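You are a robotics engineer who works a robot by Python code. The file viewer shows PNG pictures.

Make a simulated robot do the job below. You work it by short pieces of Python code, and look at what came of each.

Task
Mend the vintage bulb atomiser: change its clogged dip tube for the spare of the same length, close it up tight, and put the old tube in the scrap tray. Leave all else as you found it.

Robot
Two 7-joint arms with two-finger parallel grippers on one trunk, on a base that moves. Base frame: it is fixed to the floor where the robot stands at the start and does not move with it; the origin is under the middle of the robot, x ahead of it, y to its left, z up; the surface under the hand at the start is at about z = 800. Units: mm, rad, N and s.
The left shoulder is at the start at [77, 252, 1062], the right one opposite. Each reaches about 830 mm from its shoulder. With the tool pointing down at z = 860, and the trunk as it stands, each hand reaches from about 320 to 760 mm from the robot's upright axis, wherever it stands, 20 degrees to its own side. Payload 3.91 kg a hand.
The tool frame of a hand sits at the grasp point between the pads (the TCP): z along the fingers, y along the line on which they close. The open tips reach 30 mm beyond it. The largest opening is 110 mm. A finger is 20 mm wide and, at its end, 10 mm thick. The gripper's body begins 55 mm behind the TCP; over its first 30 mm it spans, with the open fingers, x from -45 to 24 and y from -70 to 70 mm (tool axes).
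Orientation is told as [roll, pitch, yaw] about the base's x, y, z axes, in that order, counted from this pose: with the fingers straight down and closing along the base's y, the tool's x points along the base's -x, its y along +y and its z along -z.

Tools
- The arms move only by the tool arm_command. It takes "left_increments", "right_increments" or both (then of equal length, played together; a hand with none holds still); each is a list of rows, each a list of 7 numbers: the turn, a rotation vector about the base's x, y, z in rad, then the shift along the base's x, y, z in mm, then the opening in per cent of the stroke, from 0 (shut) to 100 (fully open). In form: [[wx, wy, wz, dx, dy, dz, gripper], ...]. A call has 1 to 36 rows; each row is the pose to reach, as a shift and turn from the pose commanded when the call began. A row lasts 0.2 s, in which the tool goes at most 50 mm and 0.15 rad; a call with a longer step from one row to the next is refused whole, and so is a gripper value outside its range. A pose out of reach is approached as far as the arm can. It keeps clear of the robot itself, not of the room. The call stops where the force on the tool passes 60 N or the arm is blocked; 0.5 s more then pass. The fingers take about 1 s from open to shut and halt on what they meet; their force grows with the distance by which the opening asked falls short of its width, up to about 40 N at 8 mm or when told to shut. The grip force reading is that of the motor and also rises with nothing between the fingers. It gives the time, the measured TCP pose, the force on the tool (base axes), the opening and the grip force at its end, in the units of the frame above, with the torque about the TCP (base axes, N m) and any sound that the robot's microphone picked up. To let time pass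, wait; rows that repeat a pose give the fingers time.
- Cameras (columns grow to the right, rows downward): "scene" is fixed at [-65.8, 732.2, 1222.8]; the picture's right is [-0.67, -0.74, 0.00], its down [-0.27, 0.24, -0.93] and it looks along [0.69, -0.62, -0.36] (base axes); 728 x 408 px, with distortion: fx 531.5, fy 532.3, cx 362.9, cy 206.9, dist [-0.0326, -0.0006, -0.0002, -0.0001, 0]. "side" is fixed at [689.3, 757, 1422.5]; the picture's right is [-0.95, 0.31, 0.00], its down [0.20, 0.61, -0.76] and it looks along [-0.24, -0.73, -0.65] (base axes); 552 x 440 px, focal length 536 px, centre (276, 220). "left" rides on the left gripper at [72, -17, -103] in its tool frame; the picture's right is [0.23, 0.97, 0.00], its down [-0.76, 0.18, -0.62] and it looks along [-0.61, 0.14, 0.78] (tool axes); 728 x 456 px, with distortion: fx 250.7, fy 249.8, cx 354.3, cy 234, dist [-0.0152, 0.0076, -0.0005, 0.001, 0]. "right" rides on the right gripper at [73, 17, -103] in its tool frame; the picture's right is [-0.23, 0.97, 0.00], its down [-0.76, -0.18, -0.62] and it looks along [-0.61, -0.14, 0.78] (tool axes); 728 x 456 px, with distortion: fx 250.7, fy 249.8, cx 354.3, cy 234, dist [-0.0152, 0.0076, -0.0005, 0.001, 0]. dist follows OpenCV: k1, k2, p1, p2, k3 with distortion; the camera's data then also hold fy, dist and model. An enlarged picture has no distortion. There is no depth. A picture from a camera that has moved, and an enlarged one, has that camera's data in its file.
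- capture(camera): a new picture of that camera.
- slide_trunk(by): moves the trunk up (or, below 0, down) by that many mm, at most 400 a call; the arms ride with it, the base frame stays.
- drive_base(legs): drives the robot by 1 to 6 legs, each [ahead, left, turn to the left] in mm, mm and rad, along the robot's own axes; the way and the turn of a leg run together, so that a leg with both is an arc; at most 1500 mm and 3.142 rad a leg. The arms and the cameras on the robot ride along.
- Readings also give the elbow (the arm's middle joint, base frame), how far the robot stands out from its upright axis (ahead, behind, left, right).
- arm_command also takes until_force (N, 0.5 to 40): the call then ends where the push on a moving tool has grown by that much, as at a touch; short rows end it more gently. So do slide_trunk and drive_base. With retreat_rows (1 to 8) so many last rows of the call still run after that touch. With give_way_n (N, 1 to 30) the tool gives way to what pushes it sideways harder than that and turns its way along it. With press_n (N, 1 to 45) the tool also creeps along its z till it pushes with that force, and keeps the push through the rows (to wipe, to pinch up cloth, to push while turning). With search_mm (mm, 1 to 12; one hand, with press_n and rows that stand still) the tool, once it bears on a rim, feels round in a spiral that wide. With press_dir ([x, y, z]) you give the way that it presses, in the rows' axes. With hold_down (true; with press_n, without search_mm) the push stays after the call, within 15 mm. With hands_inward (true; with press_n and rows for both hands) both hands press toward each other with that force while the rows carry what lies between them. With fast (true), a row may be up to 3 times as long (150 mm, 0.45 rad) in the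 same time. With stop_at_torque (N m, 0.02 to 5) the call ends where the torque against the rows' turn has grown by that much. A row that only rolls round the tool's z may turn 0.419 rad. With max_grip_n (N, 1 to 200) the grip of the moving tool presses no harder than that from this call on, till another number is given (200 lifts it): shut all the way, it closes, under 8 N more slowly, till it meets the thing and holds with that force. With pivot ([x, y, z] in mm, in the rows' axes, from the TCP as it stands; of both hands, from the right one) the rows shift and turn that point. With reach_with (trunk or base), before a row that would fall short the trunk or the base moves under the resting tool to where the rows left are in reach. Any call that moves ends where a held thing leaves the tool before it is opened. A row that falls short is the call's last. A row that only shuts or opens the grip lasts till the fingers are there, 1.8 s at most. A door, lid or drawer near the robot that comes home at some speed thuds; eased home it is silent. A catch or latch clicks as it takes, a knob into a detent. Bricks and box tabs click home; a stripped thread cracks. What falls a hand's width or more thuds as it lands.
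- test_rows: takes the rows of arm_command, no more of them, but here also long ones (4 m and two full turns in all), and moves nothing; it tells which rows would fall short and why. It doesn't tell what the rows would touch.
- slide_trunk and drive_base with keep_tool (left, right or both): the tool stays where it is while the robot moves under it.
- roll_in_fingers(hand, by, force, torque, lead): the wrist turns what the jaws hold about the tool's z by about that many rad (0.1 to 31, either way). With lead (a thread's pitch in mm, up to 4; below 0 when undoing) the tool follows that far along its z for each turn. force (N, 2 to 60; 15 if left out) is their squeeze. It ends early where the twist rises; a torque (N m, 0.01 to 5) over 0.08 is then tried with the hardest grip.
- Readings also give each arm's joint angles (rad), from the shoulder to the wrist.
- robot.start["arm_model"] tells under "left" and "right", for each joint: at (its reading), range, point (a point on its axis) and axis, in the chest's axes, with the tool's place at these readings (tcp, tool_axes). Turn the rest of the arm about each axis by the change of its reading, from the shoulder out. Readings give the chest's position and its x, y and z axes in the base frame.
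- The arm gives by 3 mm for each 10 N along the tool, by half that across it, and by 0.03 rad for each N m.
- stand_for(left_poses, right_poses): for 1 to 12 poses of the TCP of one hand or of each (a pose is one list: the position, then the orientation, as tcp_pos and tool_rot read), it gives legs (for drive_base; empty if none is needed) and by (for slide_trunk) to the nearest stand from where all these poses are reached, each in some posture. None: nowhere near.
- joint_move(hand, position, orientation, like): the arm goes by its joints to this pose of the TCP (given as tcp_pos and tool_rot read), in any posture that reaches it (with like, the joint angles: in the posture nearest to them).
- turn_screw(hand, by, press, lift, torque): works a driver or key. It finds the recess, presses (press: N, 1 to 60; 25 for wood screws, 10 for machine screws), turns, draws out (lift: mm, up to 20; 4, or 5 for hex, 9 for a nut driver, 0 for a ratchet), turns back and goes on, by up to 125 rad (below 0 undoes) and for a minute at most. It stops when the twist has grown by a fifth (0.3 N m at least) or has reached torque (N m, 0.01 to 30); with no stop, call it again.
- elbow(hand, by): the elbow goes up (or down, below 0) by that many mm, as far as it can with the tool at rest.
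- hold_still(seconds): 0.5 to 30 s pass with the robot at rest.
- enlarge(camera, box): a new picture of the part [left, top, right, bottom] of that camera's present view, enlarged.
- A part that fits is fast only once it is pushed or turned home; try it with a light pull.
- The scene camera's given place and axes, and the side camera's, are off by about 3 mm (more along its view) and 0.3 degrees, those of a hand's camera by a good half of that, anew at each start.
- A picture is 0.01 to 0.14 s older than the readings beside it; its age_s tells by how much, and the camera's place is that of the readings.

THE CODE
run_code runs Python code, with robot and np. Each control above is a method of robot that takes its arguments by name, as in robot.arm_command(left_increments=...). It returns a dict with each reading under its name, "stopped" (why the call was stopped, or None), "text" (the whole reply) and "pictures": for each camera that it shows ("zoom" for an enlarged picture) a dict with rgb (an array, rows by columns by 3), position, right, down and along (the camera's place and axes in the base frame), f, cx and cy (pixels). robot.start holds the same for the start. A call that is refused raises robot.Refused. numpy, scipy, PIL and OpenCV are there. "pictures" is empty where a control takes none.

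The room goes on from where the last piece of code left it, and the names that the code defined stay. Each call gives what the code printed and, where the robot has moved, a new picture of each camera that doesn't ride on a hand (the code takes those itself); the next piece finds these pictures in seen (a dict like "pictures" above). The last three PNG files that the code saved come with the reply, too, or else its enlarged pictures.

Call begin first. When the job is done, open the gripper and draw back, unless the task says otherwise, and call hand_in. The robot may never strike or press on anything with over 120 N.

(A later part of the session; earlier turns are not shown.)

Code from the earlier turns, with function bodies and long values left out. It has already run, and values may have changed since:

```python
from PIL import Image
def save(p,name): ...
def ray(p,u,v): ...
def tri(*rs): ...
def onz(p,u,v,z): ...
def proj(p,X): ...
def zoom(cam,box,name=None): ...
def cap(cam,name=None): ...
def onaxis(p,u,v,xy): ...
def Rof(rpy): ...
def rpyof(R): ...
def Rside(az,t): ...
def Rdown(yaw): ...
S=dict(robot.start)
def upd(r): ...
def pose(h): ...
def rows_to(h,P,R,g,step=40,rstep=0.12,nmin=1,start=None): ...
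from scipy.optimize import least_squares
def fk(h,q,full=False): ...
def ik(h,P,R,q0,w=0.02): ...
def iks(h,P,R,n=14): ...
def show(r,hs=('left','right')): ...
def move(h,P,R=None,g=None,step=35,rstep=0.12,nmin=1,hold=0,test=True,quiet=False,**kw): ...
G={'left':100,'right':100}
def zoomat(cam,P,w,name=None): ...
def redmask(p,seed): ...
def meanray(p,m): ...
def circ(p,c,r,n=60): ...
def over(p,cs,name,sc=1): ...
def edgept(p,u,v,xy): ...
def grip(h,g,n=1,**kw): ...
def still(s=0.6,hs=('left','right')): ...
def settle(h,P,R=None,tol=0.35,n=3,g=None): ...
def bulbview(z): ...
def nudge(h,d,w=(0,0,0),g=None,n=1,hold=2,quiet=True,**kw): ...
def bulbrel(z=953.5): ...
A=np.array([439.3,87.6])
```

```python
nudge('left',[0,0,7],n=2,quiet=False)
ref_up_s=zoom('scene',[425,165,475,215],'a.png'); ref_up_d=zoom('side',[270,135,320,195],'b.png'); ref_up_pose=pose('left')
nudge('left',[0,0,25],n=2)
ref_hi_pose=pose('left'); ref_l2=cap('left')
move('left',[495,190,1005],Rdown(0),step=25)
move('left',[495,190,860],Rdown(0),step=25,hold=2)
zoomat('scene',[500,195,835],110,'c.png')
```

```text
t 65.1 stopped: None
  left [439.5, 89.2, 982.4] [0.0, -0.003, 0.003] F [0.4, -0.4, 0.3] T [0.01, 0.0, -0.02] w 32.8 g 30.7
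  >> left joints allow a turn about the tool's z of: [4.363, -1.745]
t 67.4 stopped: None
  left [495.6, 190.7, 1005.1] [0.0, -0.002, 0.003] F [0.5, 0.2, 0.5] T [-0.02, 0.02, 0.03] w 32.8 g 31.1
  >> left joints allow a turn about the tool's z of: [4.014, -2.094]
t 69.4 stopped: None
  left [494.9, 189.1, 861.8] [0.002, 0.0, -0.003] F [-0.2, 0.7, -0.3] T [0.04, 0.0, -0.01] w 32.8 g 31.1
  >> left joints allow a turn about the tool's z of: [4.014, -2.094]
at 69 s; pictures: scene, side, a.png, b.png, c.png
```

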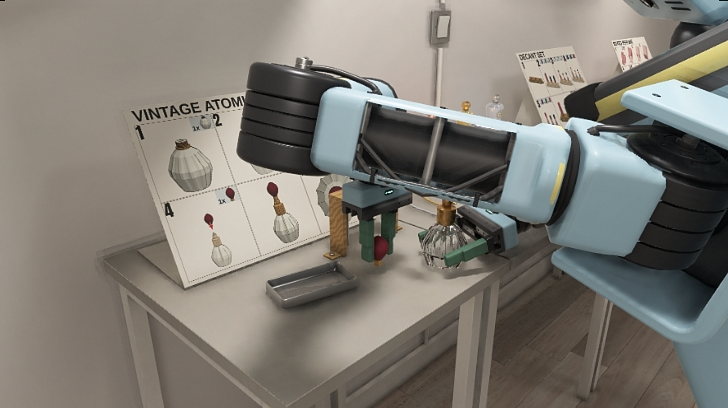

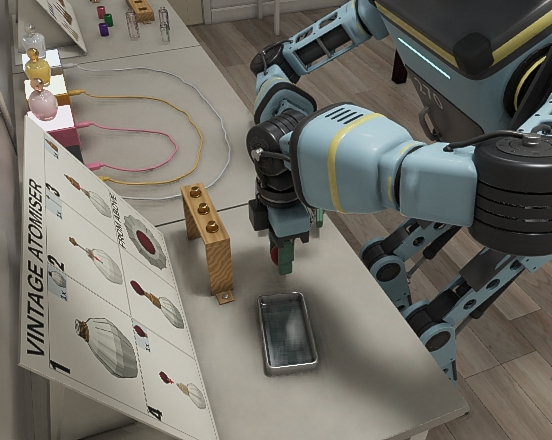

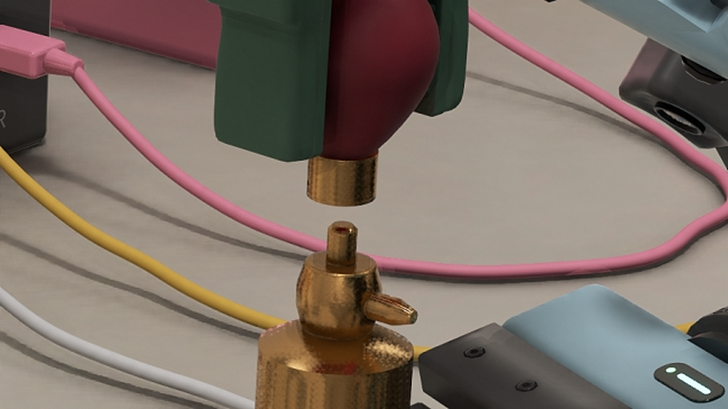

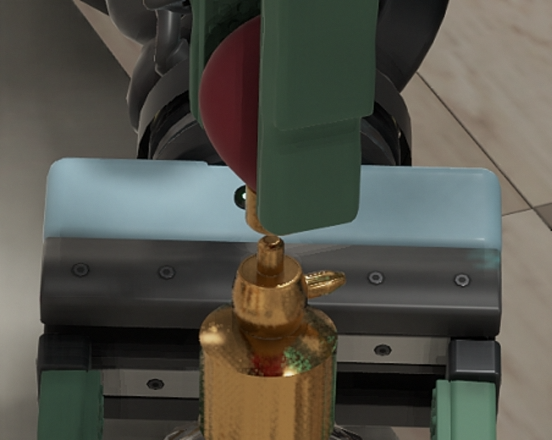

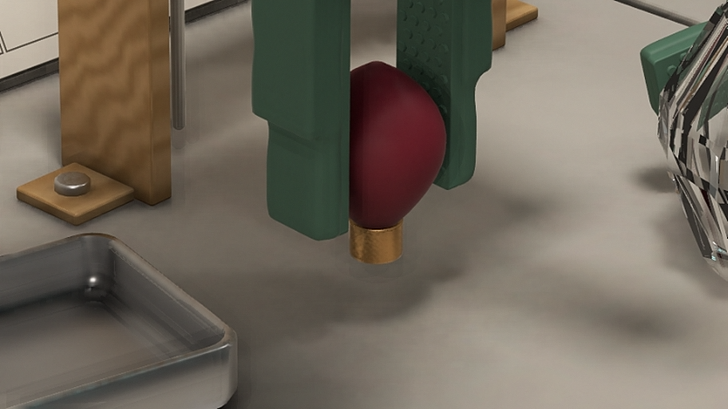

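```python
nudge('left',[0,0,-11],n=3,quiet=False,until_force=3)
def touch(h,maxd,step=0.6,thr=1.3):
    f0=np.array(upd(robot.hold_still(seconds=0.6))[h+'_contact_force']); d=0
    while d<maxd:
        r=nudge(h,[0,0,-step],hold=3); d+=step
        f=np.array(S[h+'_contact_force'])-f0
        print('  z',S[h+'_tcp_pos'],'dF',f)
        if f[2]>thr: return True
    return False
touch('left',10,step=0.8)
zoomat('scene',[500,195,830],90,'c.png')
```

```text
t 70.6 stopped: None
  left [493.9, 189.0, 848.6] [0.002, 0.0, -0.003] F [0.0, 0.4, -0.2] T [0.02, 0.0, 0.01] w 32.8 g 30.8
  >> left joints allow a turn about the tool's z of: [4.014, -1.92]
  z [495.6, 187.9, 849.1] dF [-0.4 -0.4 -1. ]
  z [495.6, 187.9, 849.1] dF [-0.8 -0.5 -0.4]
  z [494.0, 188.8, 846.2] dF [-1.2  1.6 -0.3]
  z [495.2, 189.0, 845.5] dF [-0.2  0.2 -0.2]
  z [494.2, 188.4, 846.0] dF [-0.6 -0.3  0.2]
  z [495.5, 187.6, 844.3] dF [-0.6  1.   0.4]
  z [495.5, 187.6, 844.3] dF [-0.3  0.1  0.1]
  z [495.4, 187.5, 844.3] dF [0.5 0.3 2. ]
at 78 s; pictures: scene, side, c.png
```

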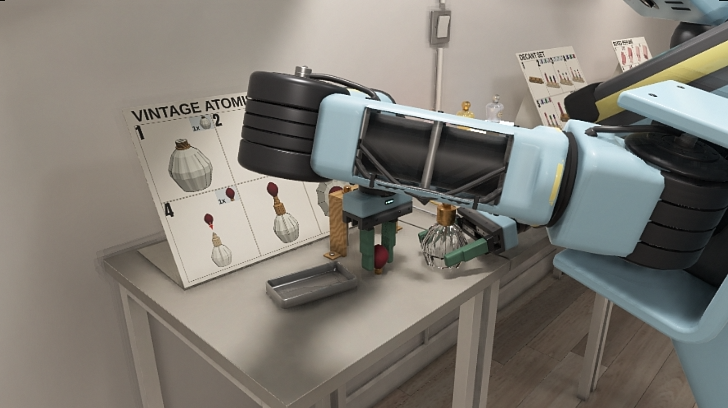

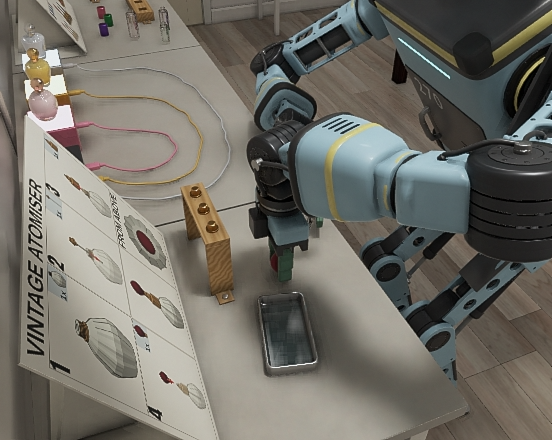

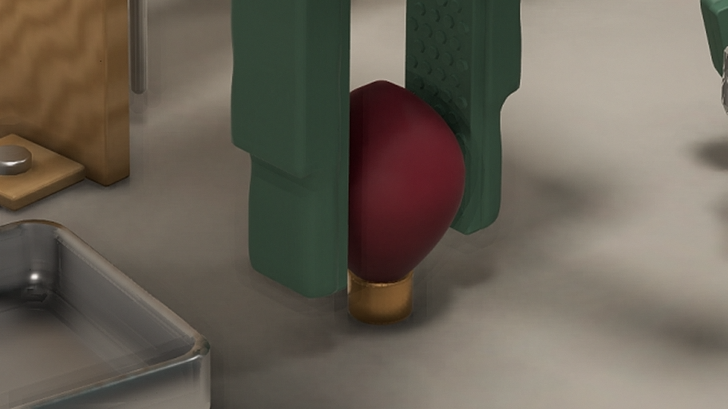

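```python
grip('left',0,3,max_grip_n=4)
grip('left',34.5,2)
robot.hold_still(seconds=1.0)
bulb_park=pose('left')
grip('left',42,2)
X,e=bulbrel(830.5); print(X,e)
zoomat('scene',[500,195,830],90,'c.png')
```

```text
t 79.1 stopped: None
  left [495.3, 187.5, 844.3] [0.002, -0.001, -0.003] F [1.1, 0.6, 2.4] T [0.0, 0.0, 0.01] w 33.5 g 7.1
  >> left joints allow a turn about the tool's z of: [4.014, -1.92]
t 79.9 stopped: None
  left [494.5, 188.2, 842.5] [0.0, 0.002, -0.005] F [-0.1, 0.4, 0.5] T [-0.01, 0.01, -0.01] w 37.5 g 0.1
  >> left joints allow a turn about the tool's z of: [4.014, -1.92]
t 82.1 stopped: None
  left [494.4, 188.1, 842.9] [0.003, 0.0, -0.007] F [0.5, -0.2, -0.3] T [-0.04, 0.0, -0.02] w 46.2 g 0.0
  >> left joints allow a turn about the tool's z of: [4.014, -1.92]
[492.45 189.11 830.5 ] [-1.95  0.97  0.  ]
at 82 s; pictures: scene, side, c.png
```

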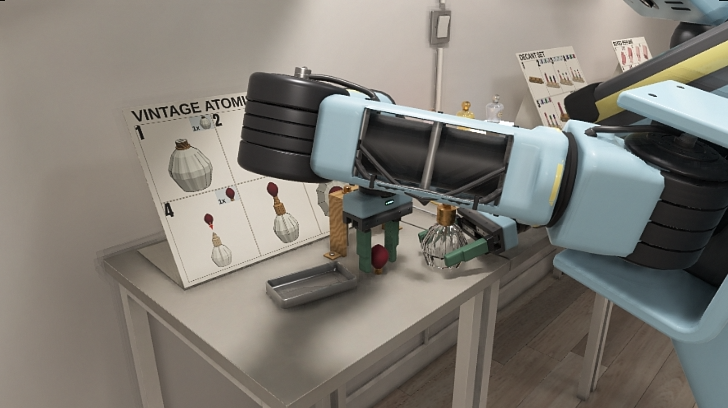

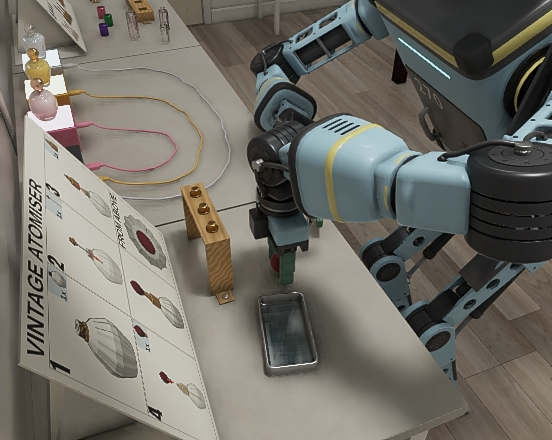

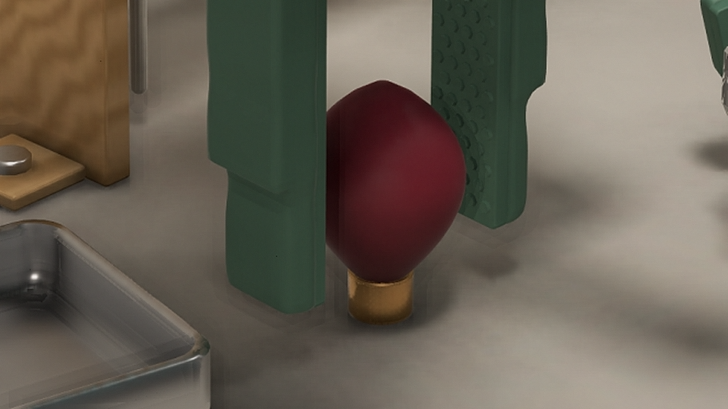

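```python
grip('left',55,1)
nudge('left',[0,0,70],n=4)
move('left',[480,170,985],Rdown(0),quiet=True)
move('left',[*A,980],Rdown(0),hold=2)
lc0=zoomat('left',[*A,910],130,'a.png')
over(lc0,[((*A,906.5),15.3),((*A,880),15.3),((*A,922.5),6.7),((*A,931),3)],'b.png')
zoomat('scene',[470,140,860],200,'c.png')
```

```text
t 82.7 stopped: None
  left [494.5, 188.5, 842.6] [0.003, 0.0, -0.006] F [0.3, -0.2, 0.0] T [-0.01, -0.01, -0.03] w 60.4 g 0.1
  >> left joints allow a turn about the tool's z of: [4.014, -1.92]
t 86.6 stopped: None
  left [439.0, 88.8, 979.9] [-0.001, 0.001, 0.002] F [0.3, 0.1, -0.1] T [-0.01, -0.04, 0.0] w 60.4 g 0.1
  >> left joints allow a turn about the tool's z of: [4.363, -1.745]
at 87 s; pictures: scene, side, a.png, b.png, c.png
```

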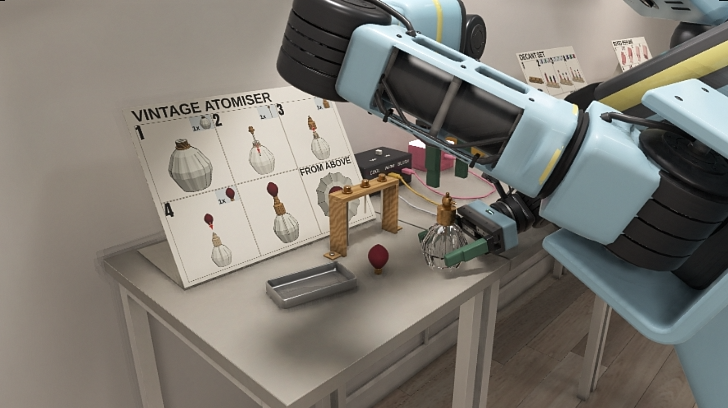

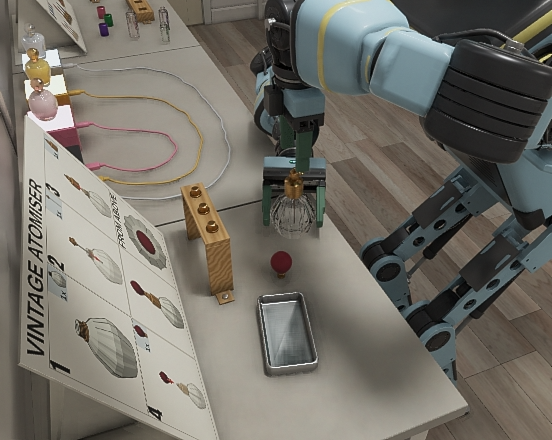

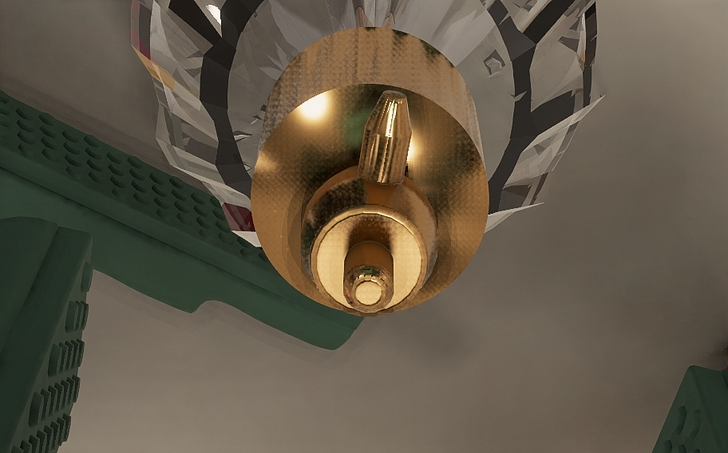

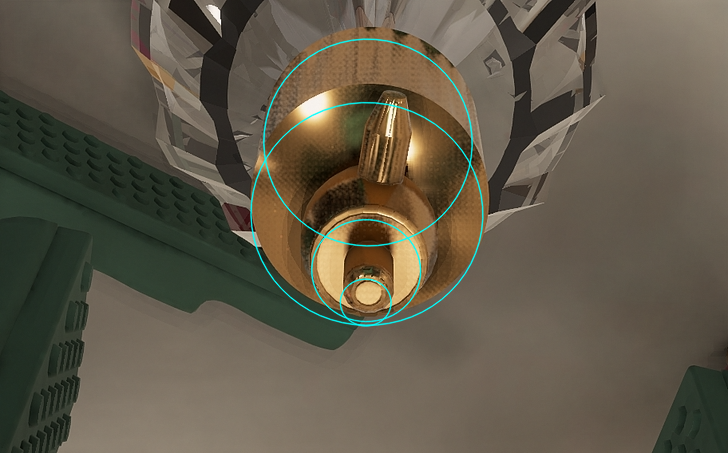

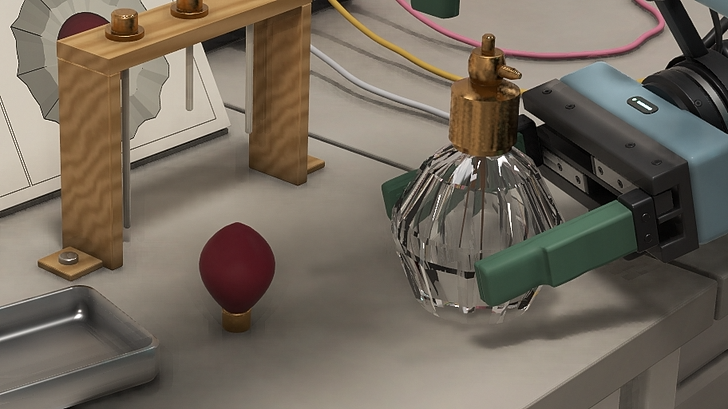

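```python
move('left',[*A,980],Rdown(-90),hold=2,quiet=True)
lc1=zoomat('left',[*A,910],130,'a.png')
move('left',[*A,980],Rdown(-178),hold=2)
lc2=zoomat('left',[*A,910],130,'b.png')
print(S['left_joint angles'])
```

```text
t 92.9 stopped: None
  left [439.8, 87.7, 980.3] [0.003, -0.001, -3.109] F [0.2, -0.2, -0.5] T [-0.05, 0.03, -0.02] w 60.4 g 0.0
  >> left joints allow a turn about the tool's z of: [1.396, -4.887]
[2.304, 0.504, -1.447, 1.939, 1.792, -1.703, -1.649]
at 93 s; pictures: scene, side, a.png, b.png
```

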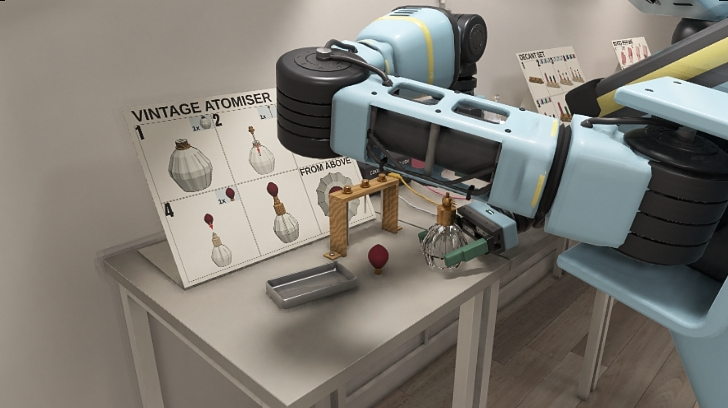

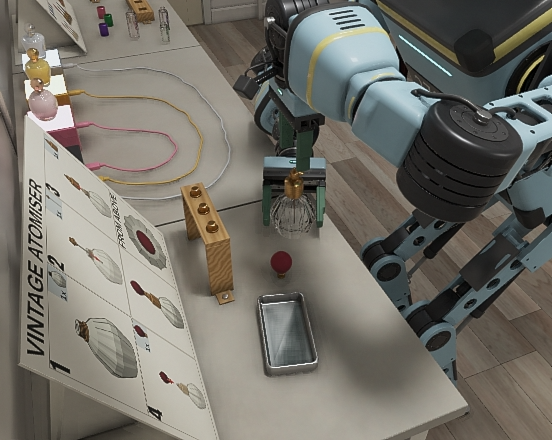

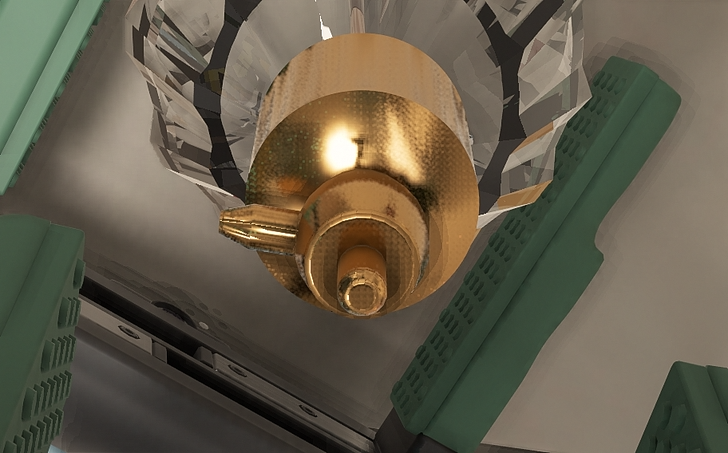

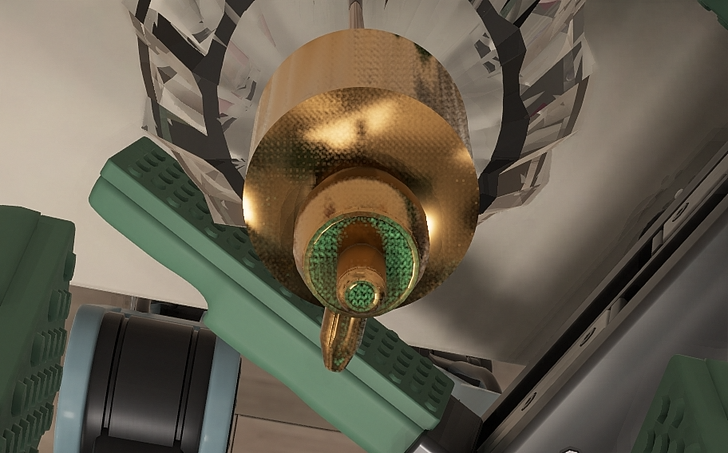

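```python
print('spigot',tri(ray(lc0,368,292),ray(lc1,362,298),ray(lc2,361,295)))
print('nozzle',tri(ray(lc0,395,93),ray(lc1,220,222),ray(lc2,335,369)))
def fitc(obs,x0):
    def f(x):
        return np.concatenate([[np.linalg.norm(onz(p,u,v,x[2])[:2]-x[:2])-x[3] for u,v in uv] for p,uv in obs])
    s=least_squares(f,x0); return s.x,np.abs(s.fun).max()
print(fitc([(lc0,[(251,200),(488,200),(372,84),(285,283),(452,282),(290,113),(455,115)]),(lc1,[(246,200),(479,205),(362,90),(283,288),(445,288)]),(lc2,[(243,203),(479,203),(362,87),(280,288),(443,288)])],[*A,905,15]))
```

```text
spigot (array([438.96,  87.89, 929.29]), [0.3, 0.78, 0.91])
nozzle (array([420.3 ,  86.77, 914.07]), [0.26, 0.59, 0.66])
(array([438.93,  87.95, 903.06,  16.11]), np.float64(0.8014929701319105))
at 93 s; pictures: none, as the robot has not moved
```

```python
A=np.array([438.95,87.9])
move('left',[*A,915],Rdown(-176.6),g=44,step=8,until_force=4)
lc3=zoomat('left',[*A,915],200,'a.png')
P,R=pose('left'); print('pred',proj(lc3,P+R[:,2]*(929.3-P[2])/R[2,2]))
cap('right','b.png'); zoom('scene',[415,165,525,250],'c.png')
```

```text
t 96.2 stopped: None
  left [436.8, 86.5, 914.1] [-0.002, 0.004, -3.082] F [0.8, 1.0, -0.4] T [-0.03, 0.01, -0.06] w 49.4 g 0.1
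  >> left joints allow a turn about the tool's z of: [1.396, -4.887]
pred [371.92 307.85]
at 96 s; pictures: scene, side, a.png, b.png, c.png
```

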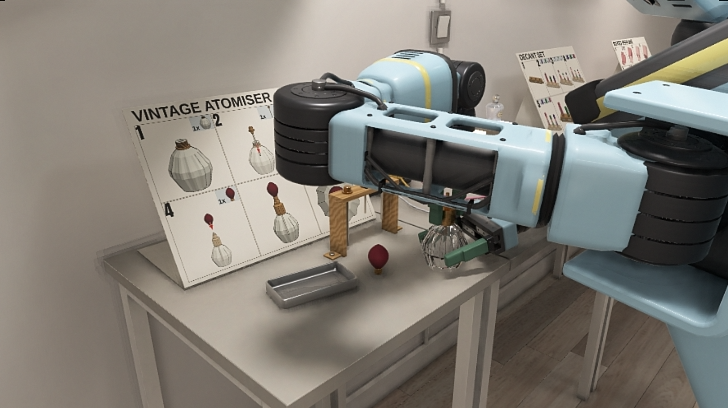

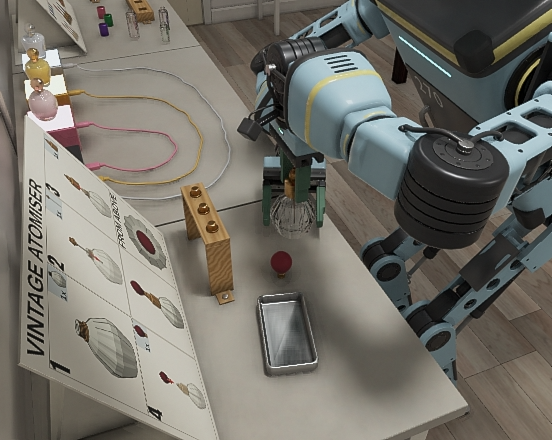

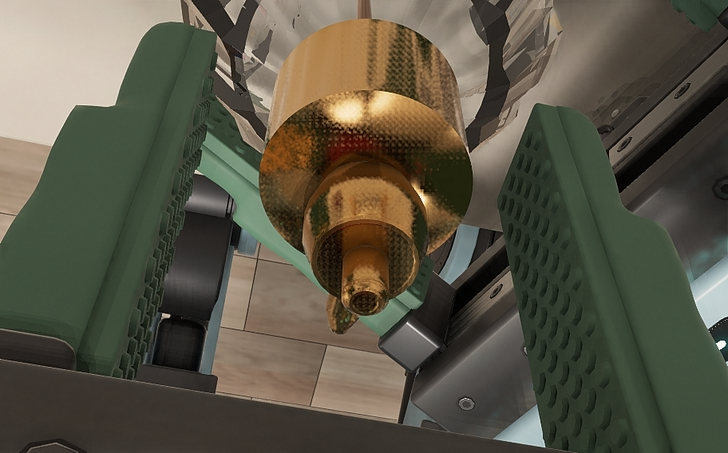

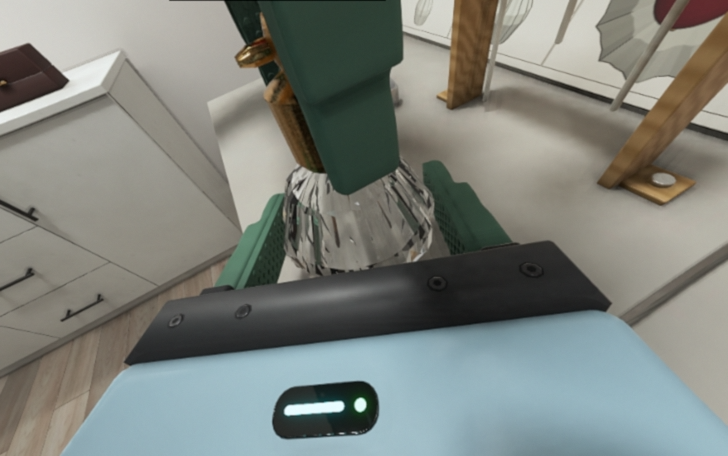

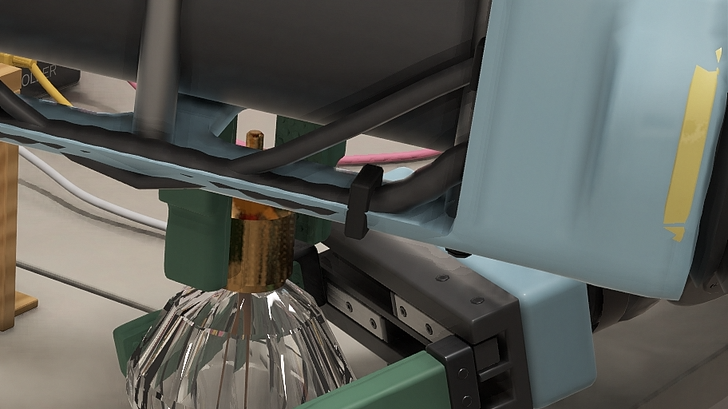

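```python
def offs(p,u,v,z):
    P,R=pose('left'); return onz(p,u,v,z)-(P+R[:,2]*(z-P[2])/R[2,2])
e=offs(lc3,365,300,929.3); print(e)
nudge('left',[e[0],e[1],1],quiet=False)
grip('left',33,2)
grip('left',0,3,max_grip_n=7)
grip('left',0,4,max_grip_n=38)
still(0.8)
lc4=zoomat('left',[*A,915],200,'a.png')
P,R=pose('left'); print('pred',proj(lc4,P+R[:,2]*(929.3-P[2])/R[2,2]))
```

```text
[1.02 1.24 0.  ]
t 96.9 stopped: None
  left [438.9, 89.8, 917.3] [-0.002, 0.004, -3.082] F [0.1, -0.7, 0.0] T [-0.01, -0.03, -0.01] w 49.0 g 0.1
  >> left joints allow a turn about the tool's z of: [1.396, -4.887]
t 98.1 stopped: None
  left [437.2, 89.3, 918.1] [-0.002, 0.004, -3.082] F [0.4, 0.5, 0.1] T [0.0, 0.02, 0.01] w 36.9 g 0.1
  >> left joints allow a turn about the tool's z of: [1.396, -4.887]
t 99.5 stopped: None
  left [437.3, 88.0, 917.3] [-0.001, 0.0, -3.081] F [-1.8, -3.2, 0.2] T [0.0, 0.01, 0.02] w 30.7 g 8.1
  >> left joints allow a turn about the tool's z of: [1.396, -4.887]
t 100.4 stopped: None
  left [437.3, 88.0, 917.3] [-0.001, 0.0, -3.083] F [-1.9, -3.5, -0.1] T [0.0, 0.02, 0.01] w 30.0 g 37.4
  >> left joints allow a turn about the tool's z of: [1.396, -4.887]
t 101.2 stopped: None
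  left [437.3, 88.0, 917.3] [-0.001, 0.0, -3.083] F [-1.2, -2.3, -0.5] T [0.01, 0.04, 0.03] w 30.0 g 37.1
  right [436.0, 81.9, 840.0] [0.014, 1.321, -1.913] F [1.6, 0.9, 5.3] T [0.04, -0.02, 0.04] w 79.6 g 31.6
pred [363.49 300.4 ]
at 101 s; pictures: scene, side, a.png
```

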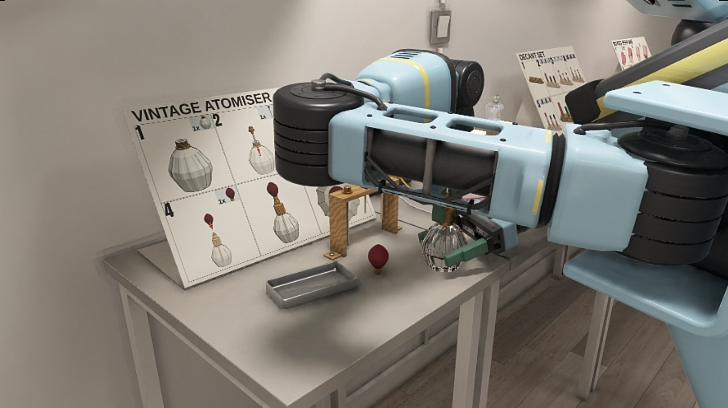

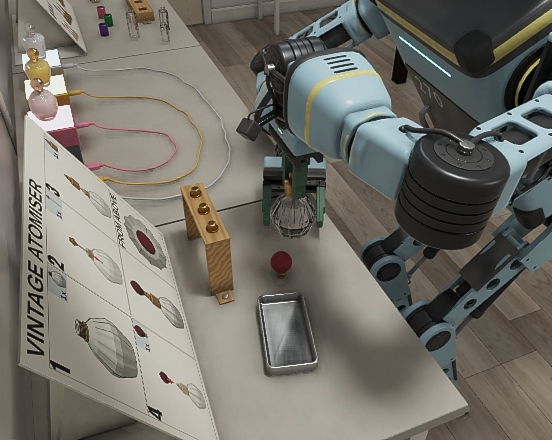

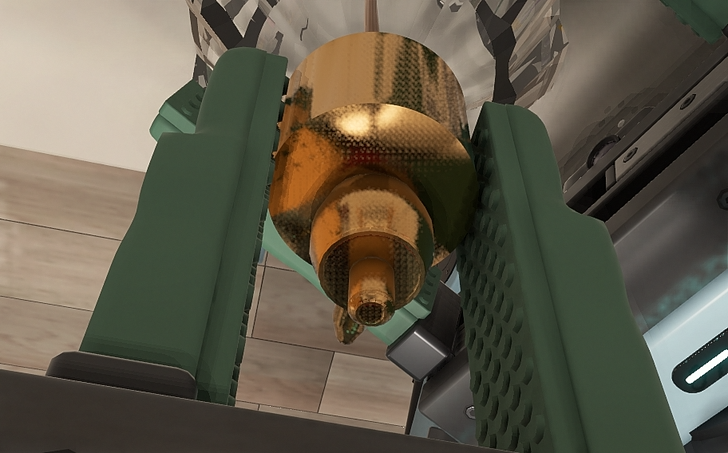

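```python
nudge('left',[-0.5,-0.6,0],quiet=False,hold=3)
rr0=cap('right')
def turn(deg,dz=0,dxy=(0,0),rs=0.1,hold=3,**kw):
    n=int(np.ceil(abs(np.radians(deg))/rs))
    r=nudge('left',[dxy[0],dxy[1],dz],w=[0,0,np.radians(deg)],n=n,hold=hold,**kw)
    ex=[l for l in r['text'].split('\n') if 'heard' in l]
    print('yaw %.1f'%np.degrees(S['left_tool_rot'][2]),S['left_tcp_pos'],'F',S['left_contact_force'],'T',S['left_wrist_torque'],'w',S['left_width'],'| R F',S['right_contact_force'],'T',S['right_wrist_torque'],ex)
    return r
for i in range(4):
    r=turn(5,0.03,rs=0.05,stop_at_torque=1.0)
    if r['stopped']: break
rr1=cap('right'); Image.fromarray(np.vstack([rr0['rgb'],rr1['rgb']])).save('a.png')
lc5=zoomat('left',[*A,915],200,'b.png')
```

```text
t 102.1 stopped: None
  left [437.2, 87.8, 917.3] [-0.002, 0.002, -3.083] F [0.7, -0.4, 2.4] T [0.01, 0.01, -0.06] w 30.0 g 37.0
  >> left joints allow a turn about the tool's z of: [1.396, -4.887]
yaw -171.9 [437.1, 87.7, 917.3] F [-0.5, -1.0, 3.3] T [0.01, 0.04, -0.22] w 30.0 | R F [2.1, 0.1, 7.0] T [0.14, -0.03, 0.21] []
yaw -166.9 [437.2, 87.9, 917.3] F [-1.4, -1.7, 2.9] T [-0.04, 0.01, -0.19] w 30.0 | R F [1.1, 0.6, 5.4] T [0.12, 0.06, 0.22] []
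yaw -161.8 [437.1, 87.9, 917.3] F [0.5, -1.0, -0.2] T [0.01, -0.03, -0.14] w 30.0 | R F [0.4, 0.4, 6.0] T [0.13, -0.02, 0.11] []
yaw -156.8 [437.0, 87.9, 917.3] F [-0.2, -0.7, 2.6] T [0.04, 0.03, -0.12] w 30.0 | R F [1.5, 1.0, 7.5] T [0.09, -0.07, 0.13] []
at 107 s; pictures: scene, side, a.png, b.png
```

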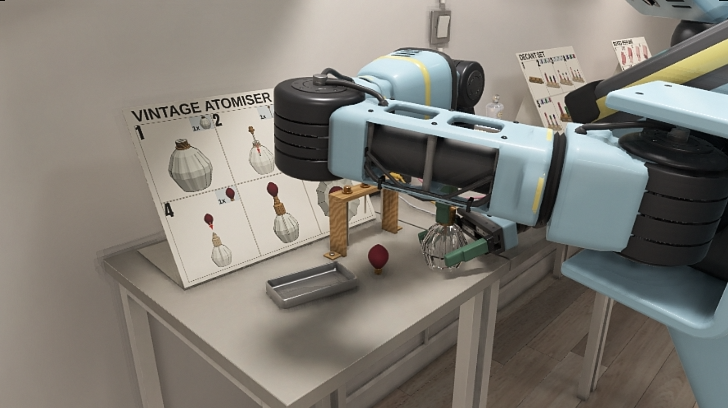

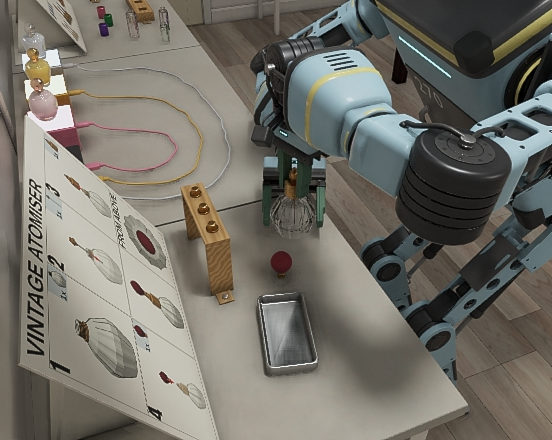

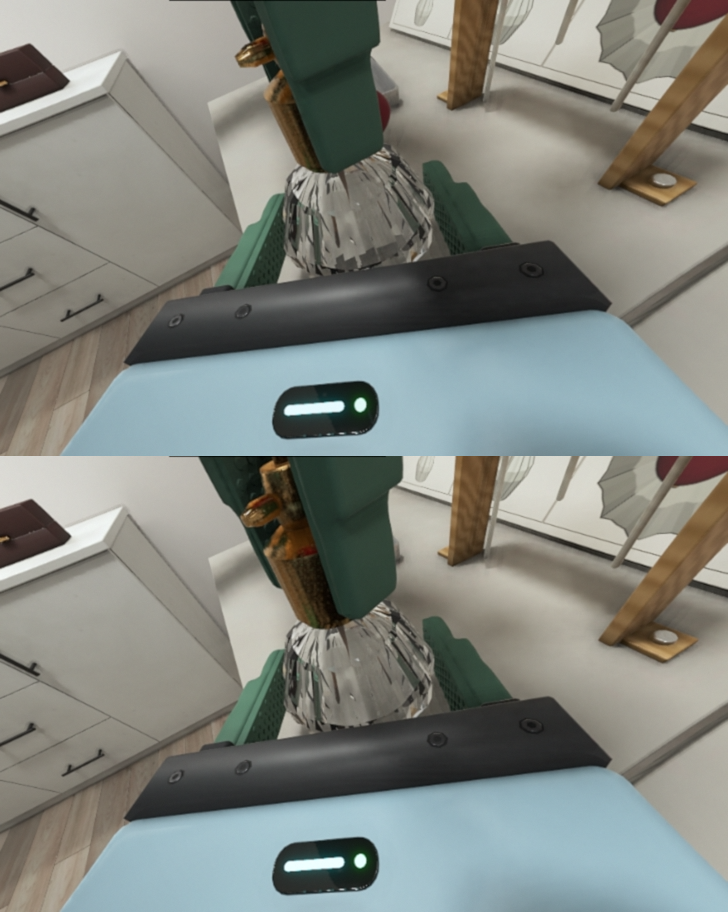

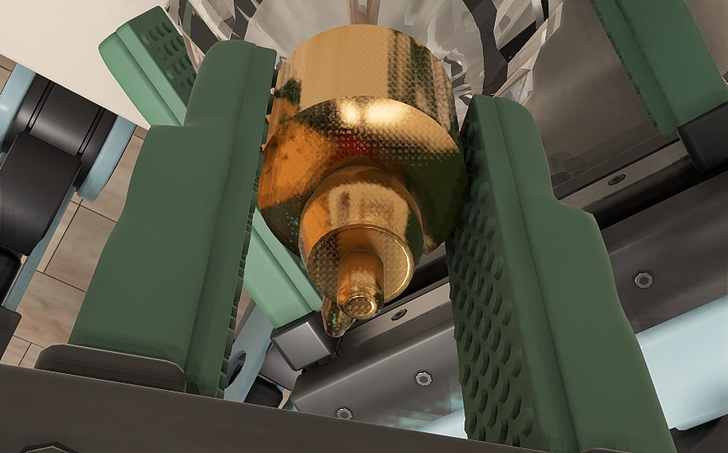

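```python
def stroke(total,pitch=3.0,stepdeg=30,fz=0.0,**kw):
    n=int(np.ceil(abs(total)/stepdeg))
    for i in range(n):
        F=np.array(S['left_contact_force'])
        c=np.clip(np.array([F[0]*0.12,F[1]*0.12,(F[2]-fz)*0.2]),-0.8,0.8)
        r=turn(total/n,pitch*total/n/360+c[2],c[:2],rs=0.14,**kw)
        if r['stopped']: return r
    return r
stroke(160,stop_at_torque=0.6)
rr1=cap('right','a.png'); lc5=zoomat('left',[*A,915],200,'b.png')
```

```text
yaw -129.7 [437.2, 87.8, 917.5] F [1.4, -1.1, 0.5] T [-0.02, -0.01, 0.02] w 30.0 | R F [1.2, -0.3, 6.0] T [0.06, 0.01, 0.01] []
yaw -103.1 [437.2, 87.9, 917.7] F [-1.8, -1.7, -0.1] T [-0.04, 0.05, 0.03] w 30.0 | R F [1.8, 1.6, 6.6] T [0.06, 0.01, 0.0] []
yaw -76.3 [436.9, 87.8, 917.8] F [0.4, 0.8, 0.5] T [0.02, 0.01, 0.04] w 30.0 | R F [0.1, -0.4, 7.1] T [0.11, -0.02, 0.0] []
yaw -49.6 [437.3, 88.2, 918.3] F [0.7, -0.1, -0.7] T [-0.02, -0.01, 0.06] w 30.0 | R F [-0.1, -0.9, 6.9] T [0.12, -0.04, 0.03] []
yaw -23.2 [437.2, 88.1, 918.5] F [0.2, -1.1, -0.5] T [0.01, -0.01, -0.01] w 30.0 | R F [0.9, 0.6, 6.3] T [0.11, 0.0, -0.02] []
yaw 3.8 [437.2, 88.0, 918.7] F [-1.2, -0.8, -0.7] T [-0.04, -0.01, -0.02] w 30.0 | R F [1.6, 0.6, 7.1] T [0.05, 0.06, 0.02] []
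at 116 s; pictures: scene, side, a.png, b.png
```

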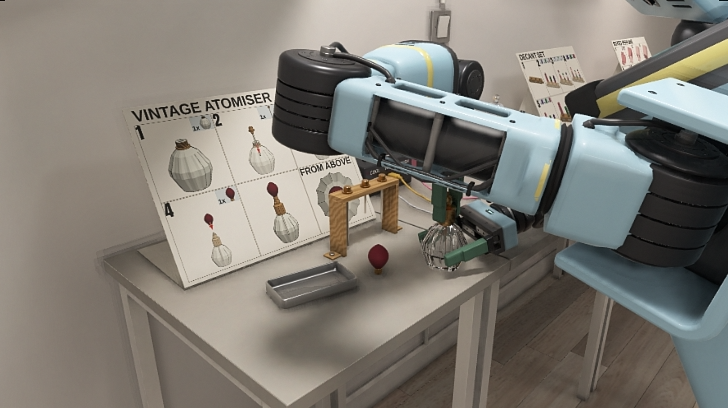

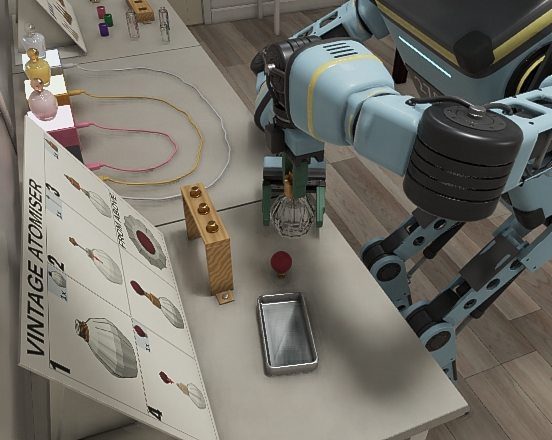

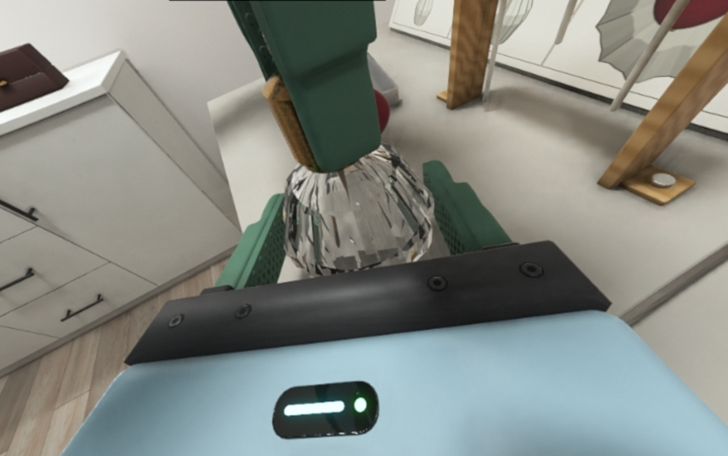

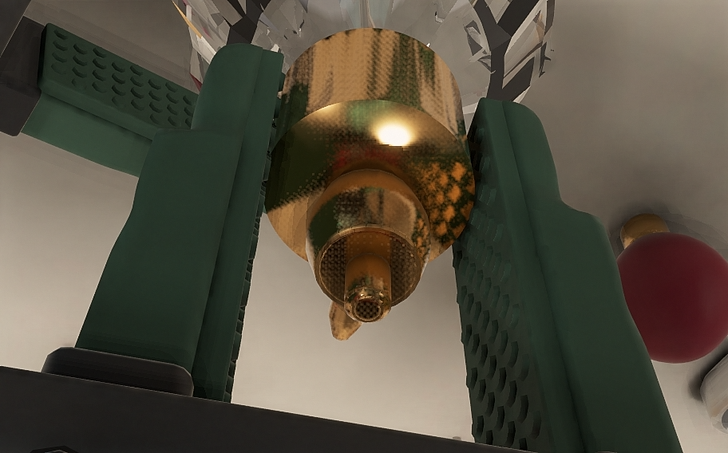

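```python
def pulltest(d=1.6):
    nudge('left',[0,0,d],hold=4); f=S['left_contact_force'][2]; print('pull',f,S['left_tcp_pos'])
    return f
def regrip(back,gmax=38):
    grip_q('left',45,2)
    nudge('left',[0,0,0],w=[0,0,np.radians(back)],n=12,hold=2)
    grip_q('left',33,1); grip_q('left',0,3,max_grip_n=7); grip_q('left',0,4,max_grip_n=gmax)
    print('regripped yaw %.1f'%np.degrees(S['left_tool_rot'][2]),S['left_tcp_pos'],S['left_contact_force'],S['left_width'])
def grip_q(h,g,n=1,**kw):
    G[h]=g; r=upd(robot.arm_command(**{h+'_increments':[[0,0,0,0,0,0,float(g)]]*n},**kw))
    if r['stopped'] or 'heard' in r['text']: show(r,(h,))
    return r
turns=0.5
f=pulltest()
if f<-2:
    nudge('left',[0,0,-1.6]); regrip(-180); stroke(180,stop_at_torque=0.5); turns+=0.5
    f=pulltest()
print(turns)
cap('right','a.png'); zoom('side',[260,160,330,230],'b.png')
```

```text
pull -4.4 [437.3, 88.2, 918.7]
regripped yaw -176.5 [437.3, 86.8, 918.3] [0.3, -1.6, -1.1] 30.0
yaw -146.1 [437.3, 86.7, 918.4] F [1.5, -0.5, 3.7] T [0.01, 0.01, 0.03] w 30.0 | R F [0.8, 0.5, 6.2] T [0.07, 0.0, 0.0] []
yaw -116.3 [438.6, 87.5, 918.5] F [-1.5, 1.1, -0.1] T [0.01, 0.02, 0.05] w 30.0 | R F [1.5, -1.0, 6.5] T [0.13, -0.03, -0.01] []
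yaw -86.2 [438.4, 87.8, 918.7] F [0.9, -2.9, 0.1] T [-0.11, 0.01, -0.03] w 30.0 | R F [0.9, 0.7, 7.8] T [0.04, 0.0, -0.04] []
yaw -56.4 [438.6, 87.7, 918.8] F [0.8, 0.6, -0.7] T [-0.03, 0.0, 0.0] w 30.0 | R F [0.8, -0.9, 7.6] T [0.09, -0.01, -0.01] []
yaw -26.4 [438.6, 87.8, 919.0] F [0.2, 0.5, 1.4] T [0.0, 0.0, 0.04] w 30.0 | R F [2.1, 0.1, 7.2] T [0.1, 0.02, -0.01] []
yaw 3.8 [438.6, 86.7, 920.5] F [0.6, 0.2, -1.8] T [-0.01, 0.01, 0.02] w 30.0 | R F [0.6, -0.5, 7.2] T [0.1, -0.01, -0.01] []
pull -6.1 [438.6, 86.7, 920.5]
1.0
at 134 s; pictures: scene, side, a.png, b.png
```

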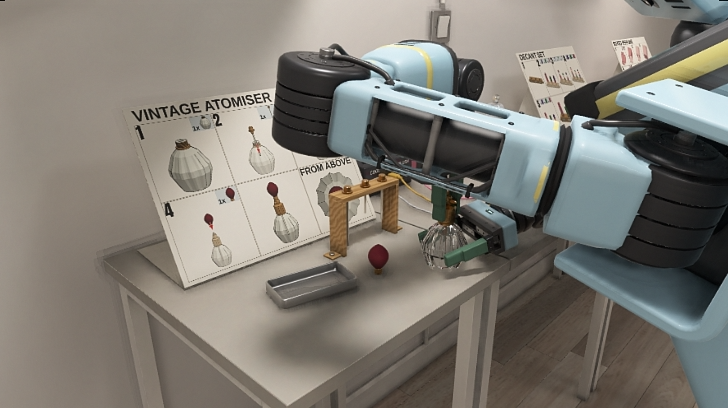

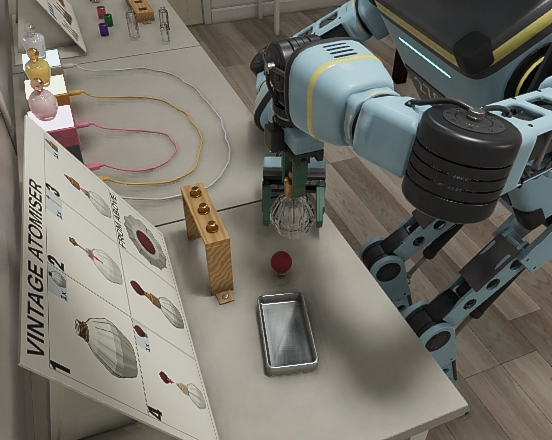

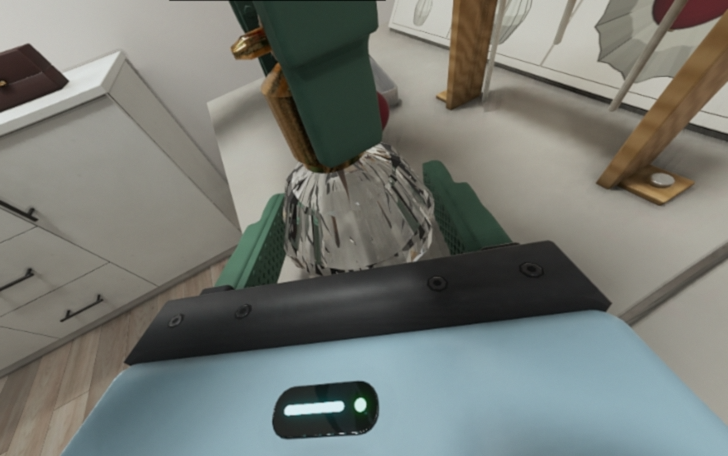

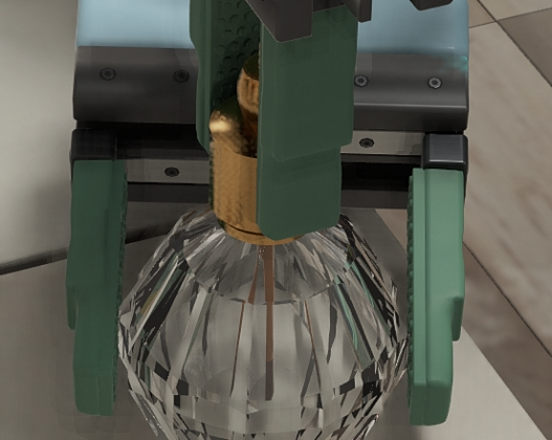

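```python
for k in range(2):
    if f>-2: break
    nudge('left',[0,0,-1.8]); regrip(-180); stroke(180,stop_at_torque=0.5,fz=-0.7); turns+=0.5
    f=pulltest()
print(turns)
cap('right','a.png'); zoom('side',[260,160,330,230],'b.png')
```

```text
regripped yaw -176.6 [440.2, 87.2, 919.9] [-0.4, -1.8, -0.8] 30.2
yaw -146.7 [440.1, 87.2, 920.1] F [0.1, -0.6, -0.8] T [0.02, -0.01, 0.03] w 30.2 | R F [1.2, -0.6, 8.6] T [0.04, -0.01, -0.02] []
yaw -116.3 [440.2, 87.1, 920.3] F [-0.9, 3.3, -0.5] T [-0.06, 0.0, -0.03] w 30.2 | R F [1.2, -1.7, 8.0] T [0.16, 0.05, 0.03] []
yaw -86.7 [437.3, 87.8, 920.5] F [0.9, 0.7, 0.4] T [0.0, -0.01, 0.0] w 30.2 | R F [0.8, 0.2, 7.9] T [0.07, -0.01, 0.02] []
yaw -56.3 [437.2, 87.8, 920.7] F [0.5, 0.4, 0.6] T [0.02, -0.01, 0.05] w 30.2 | R F [1.3, -0.2, 7.7] T [0.05, 0.0, 0.02] []
yaw -26.5 [437.4, 88.2, 920.9] F [-2.0, -2.8, -3.7] T [-0.04, -0.01, 0.0] w 30.2 | R F [1.7, 0.9, 7.9] T [0.06, 0.03, 0.01] []
yaw 3.6 [437.1, 87.9, 921.0] F [1.0, -0.2, -1.7] T [0.01, 0.02, -0.01] w 30.2 | R F [1.1, -0.4, 8.6] T [0.06, -0.03, -0.01] []
pull -6.6 [437.2, 87.9, 921.0]
regripped yaw -176.3 [438.8, 87.4, 921.0] [0.3, -0.2, 0.7] 30.0
yaw -146.4 [438.8, 87.5, 921.1] F [1.7, 1.0, 0.4] T [0.01, 0.01, 0.02] w 30.0 | R F [0.8, -0.2, 7.8] T [0.06, 0.02, 0.0] []
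yaw -116.3 [438.7, 87.6, 921.3] F [0.5, 1.7, -0.3] T [0.03, 0.02, 0.0] w 30.0 | R F [0.1, -0.5, 9.2] T [0.05, 0.02, -0.02] []
yaw -86.4 [438.9, 87.1, 921.5] F [-0.4, 0.9, -0.4] T [0.04, -0.02, 0.03] w 30.0 | R F [3.3, -0.4, 7.9] T [0.01, 0.03, 0.02] []
yaw -56.3 [438.6, 87.1, 921.6] F [-0.8, 0.2, -2.5] T [-0.01, 0.02, 0.02] w 30.0 | R F [2.4, -1.0, 7.8] T [0.04, 0.02, -0.02] []
yaw -26.3 [438.4, 87.1, 921.8] F [1.0, 0.5, -3.8] T [-0.02, 0.03, 0.02] w 30.0 | R F [1.8, -0.5, 8.4] T [0.03, 0.01, -0.01] []
yaw 3.8 [438.7, 87.3, 922.0] F [-0.7, -1.1, -0.5] T [-0.03, 0.03, -0.01] w 30.0 | R F [2.9, 0.8, 7.1] T [0.04, -0.02, -0.07] []
pull 0.1 [439.2, 87.4, 923.2]
2.0
at 169 s; pictures: scene, side, a.png, b.png
```

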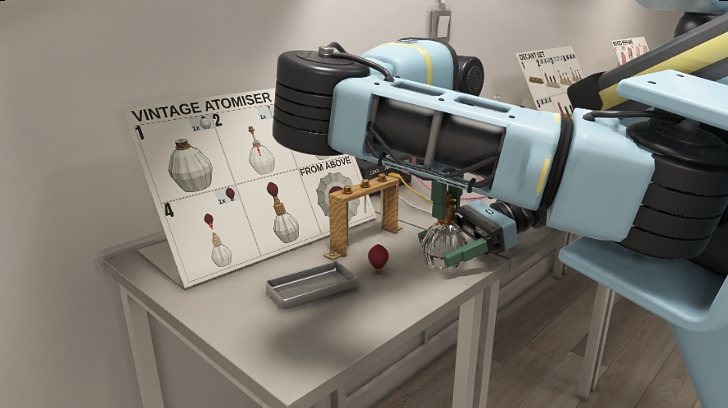

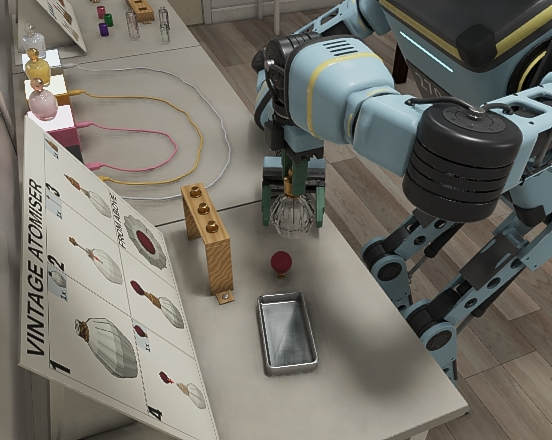

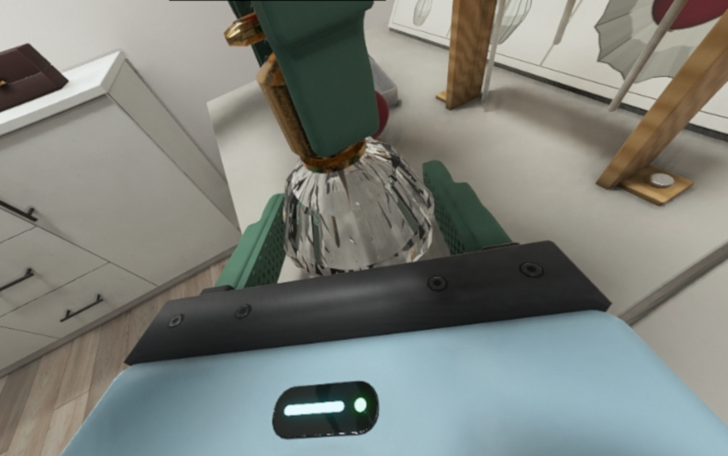

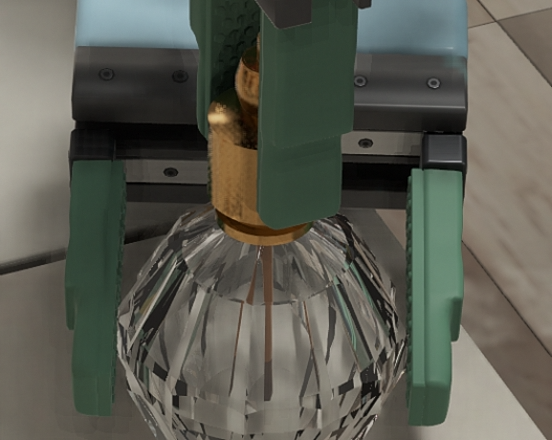

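```python
collar_free=pose('left')
nudge('left',[0,0,10],n=4,quiet=False,until_force=4)
cr10=cap('right')
nudge('left',[0,0,18],n=4,quiet=False,until_force=4)
collar_up=pose('left'); cr28=cap('right'); Image.fromarray(np.vstack([cr10['rgb'],cr28['rgb']])).save('a.png')
cs28=zoom('scene',[420,180,480,235],'b.png'); cd28=zoom('side',[265,150,325,215],'c.png'); cl28=cap('left')
```

```text
t 170.7 stopped: None
  left [437.5, 87.8, 933.8] [0.0, 0.004, 0.066] F [0.2, -0.1, 0.1] T [-0.02, -0.04, -0.03] w 30.0 g 37.5
  >> left joints allow a turn about the tool's z of: [4.538, -1.745]
t 172.1 stopped: None
  left [439.6, 87.3, 951.3] [0.0, 0.002, 0.066] F [0.2, 0.4, -1.1] T [0.01, 0.0, 0.03] w 30.0 g 37.5
  >> left joints allow a turn about the tool's z of: [4.538, -1.745]
at 172 s; pictures: scene, side, a.png, b.png, c.png
```

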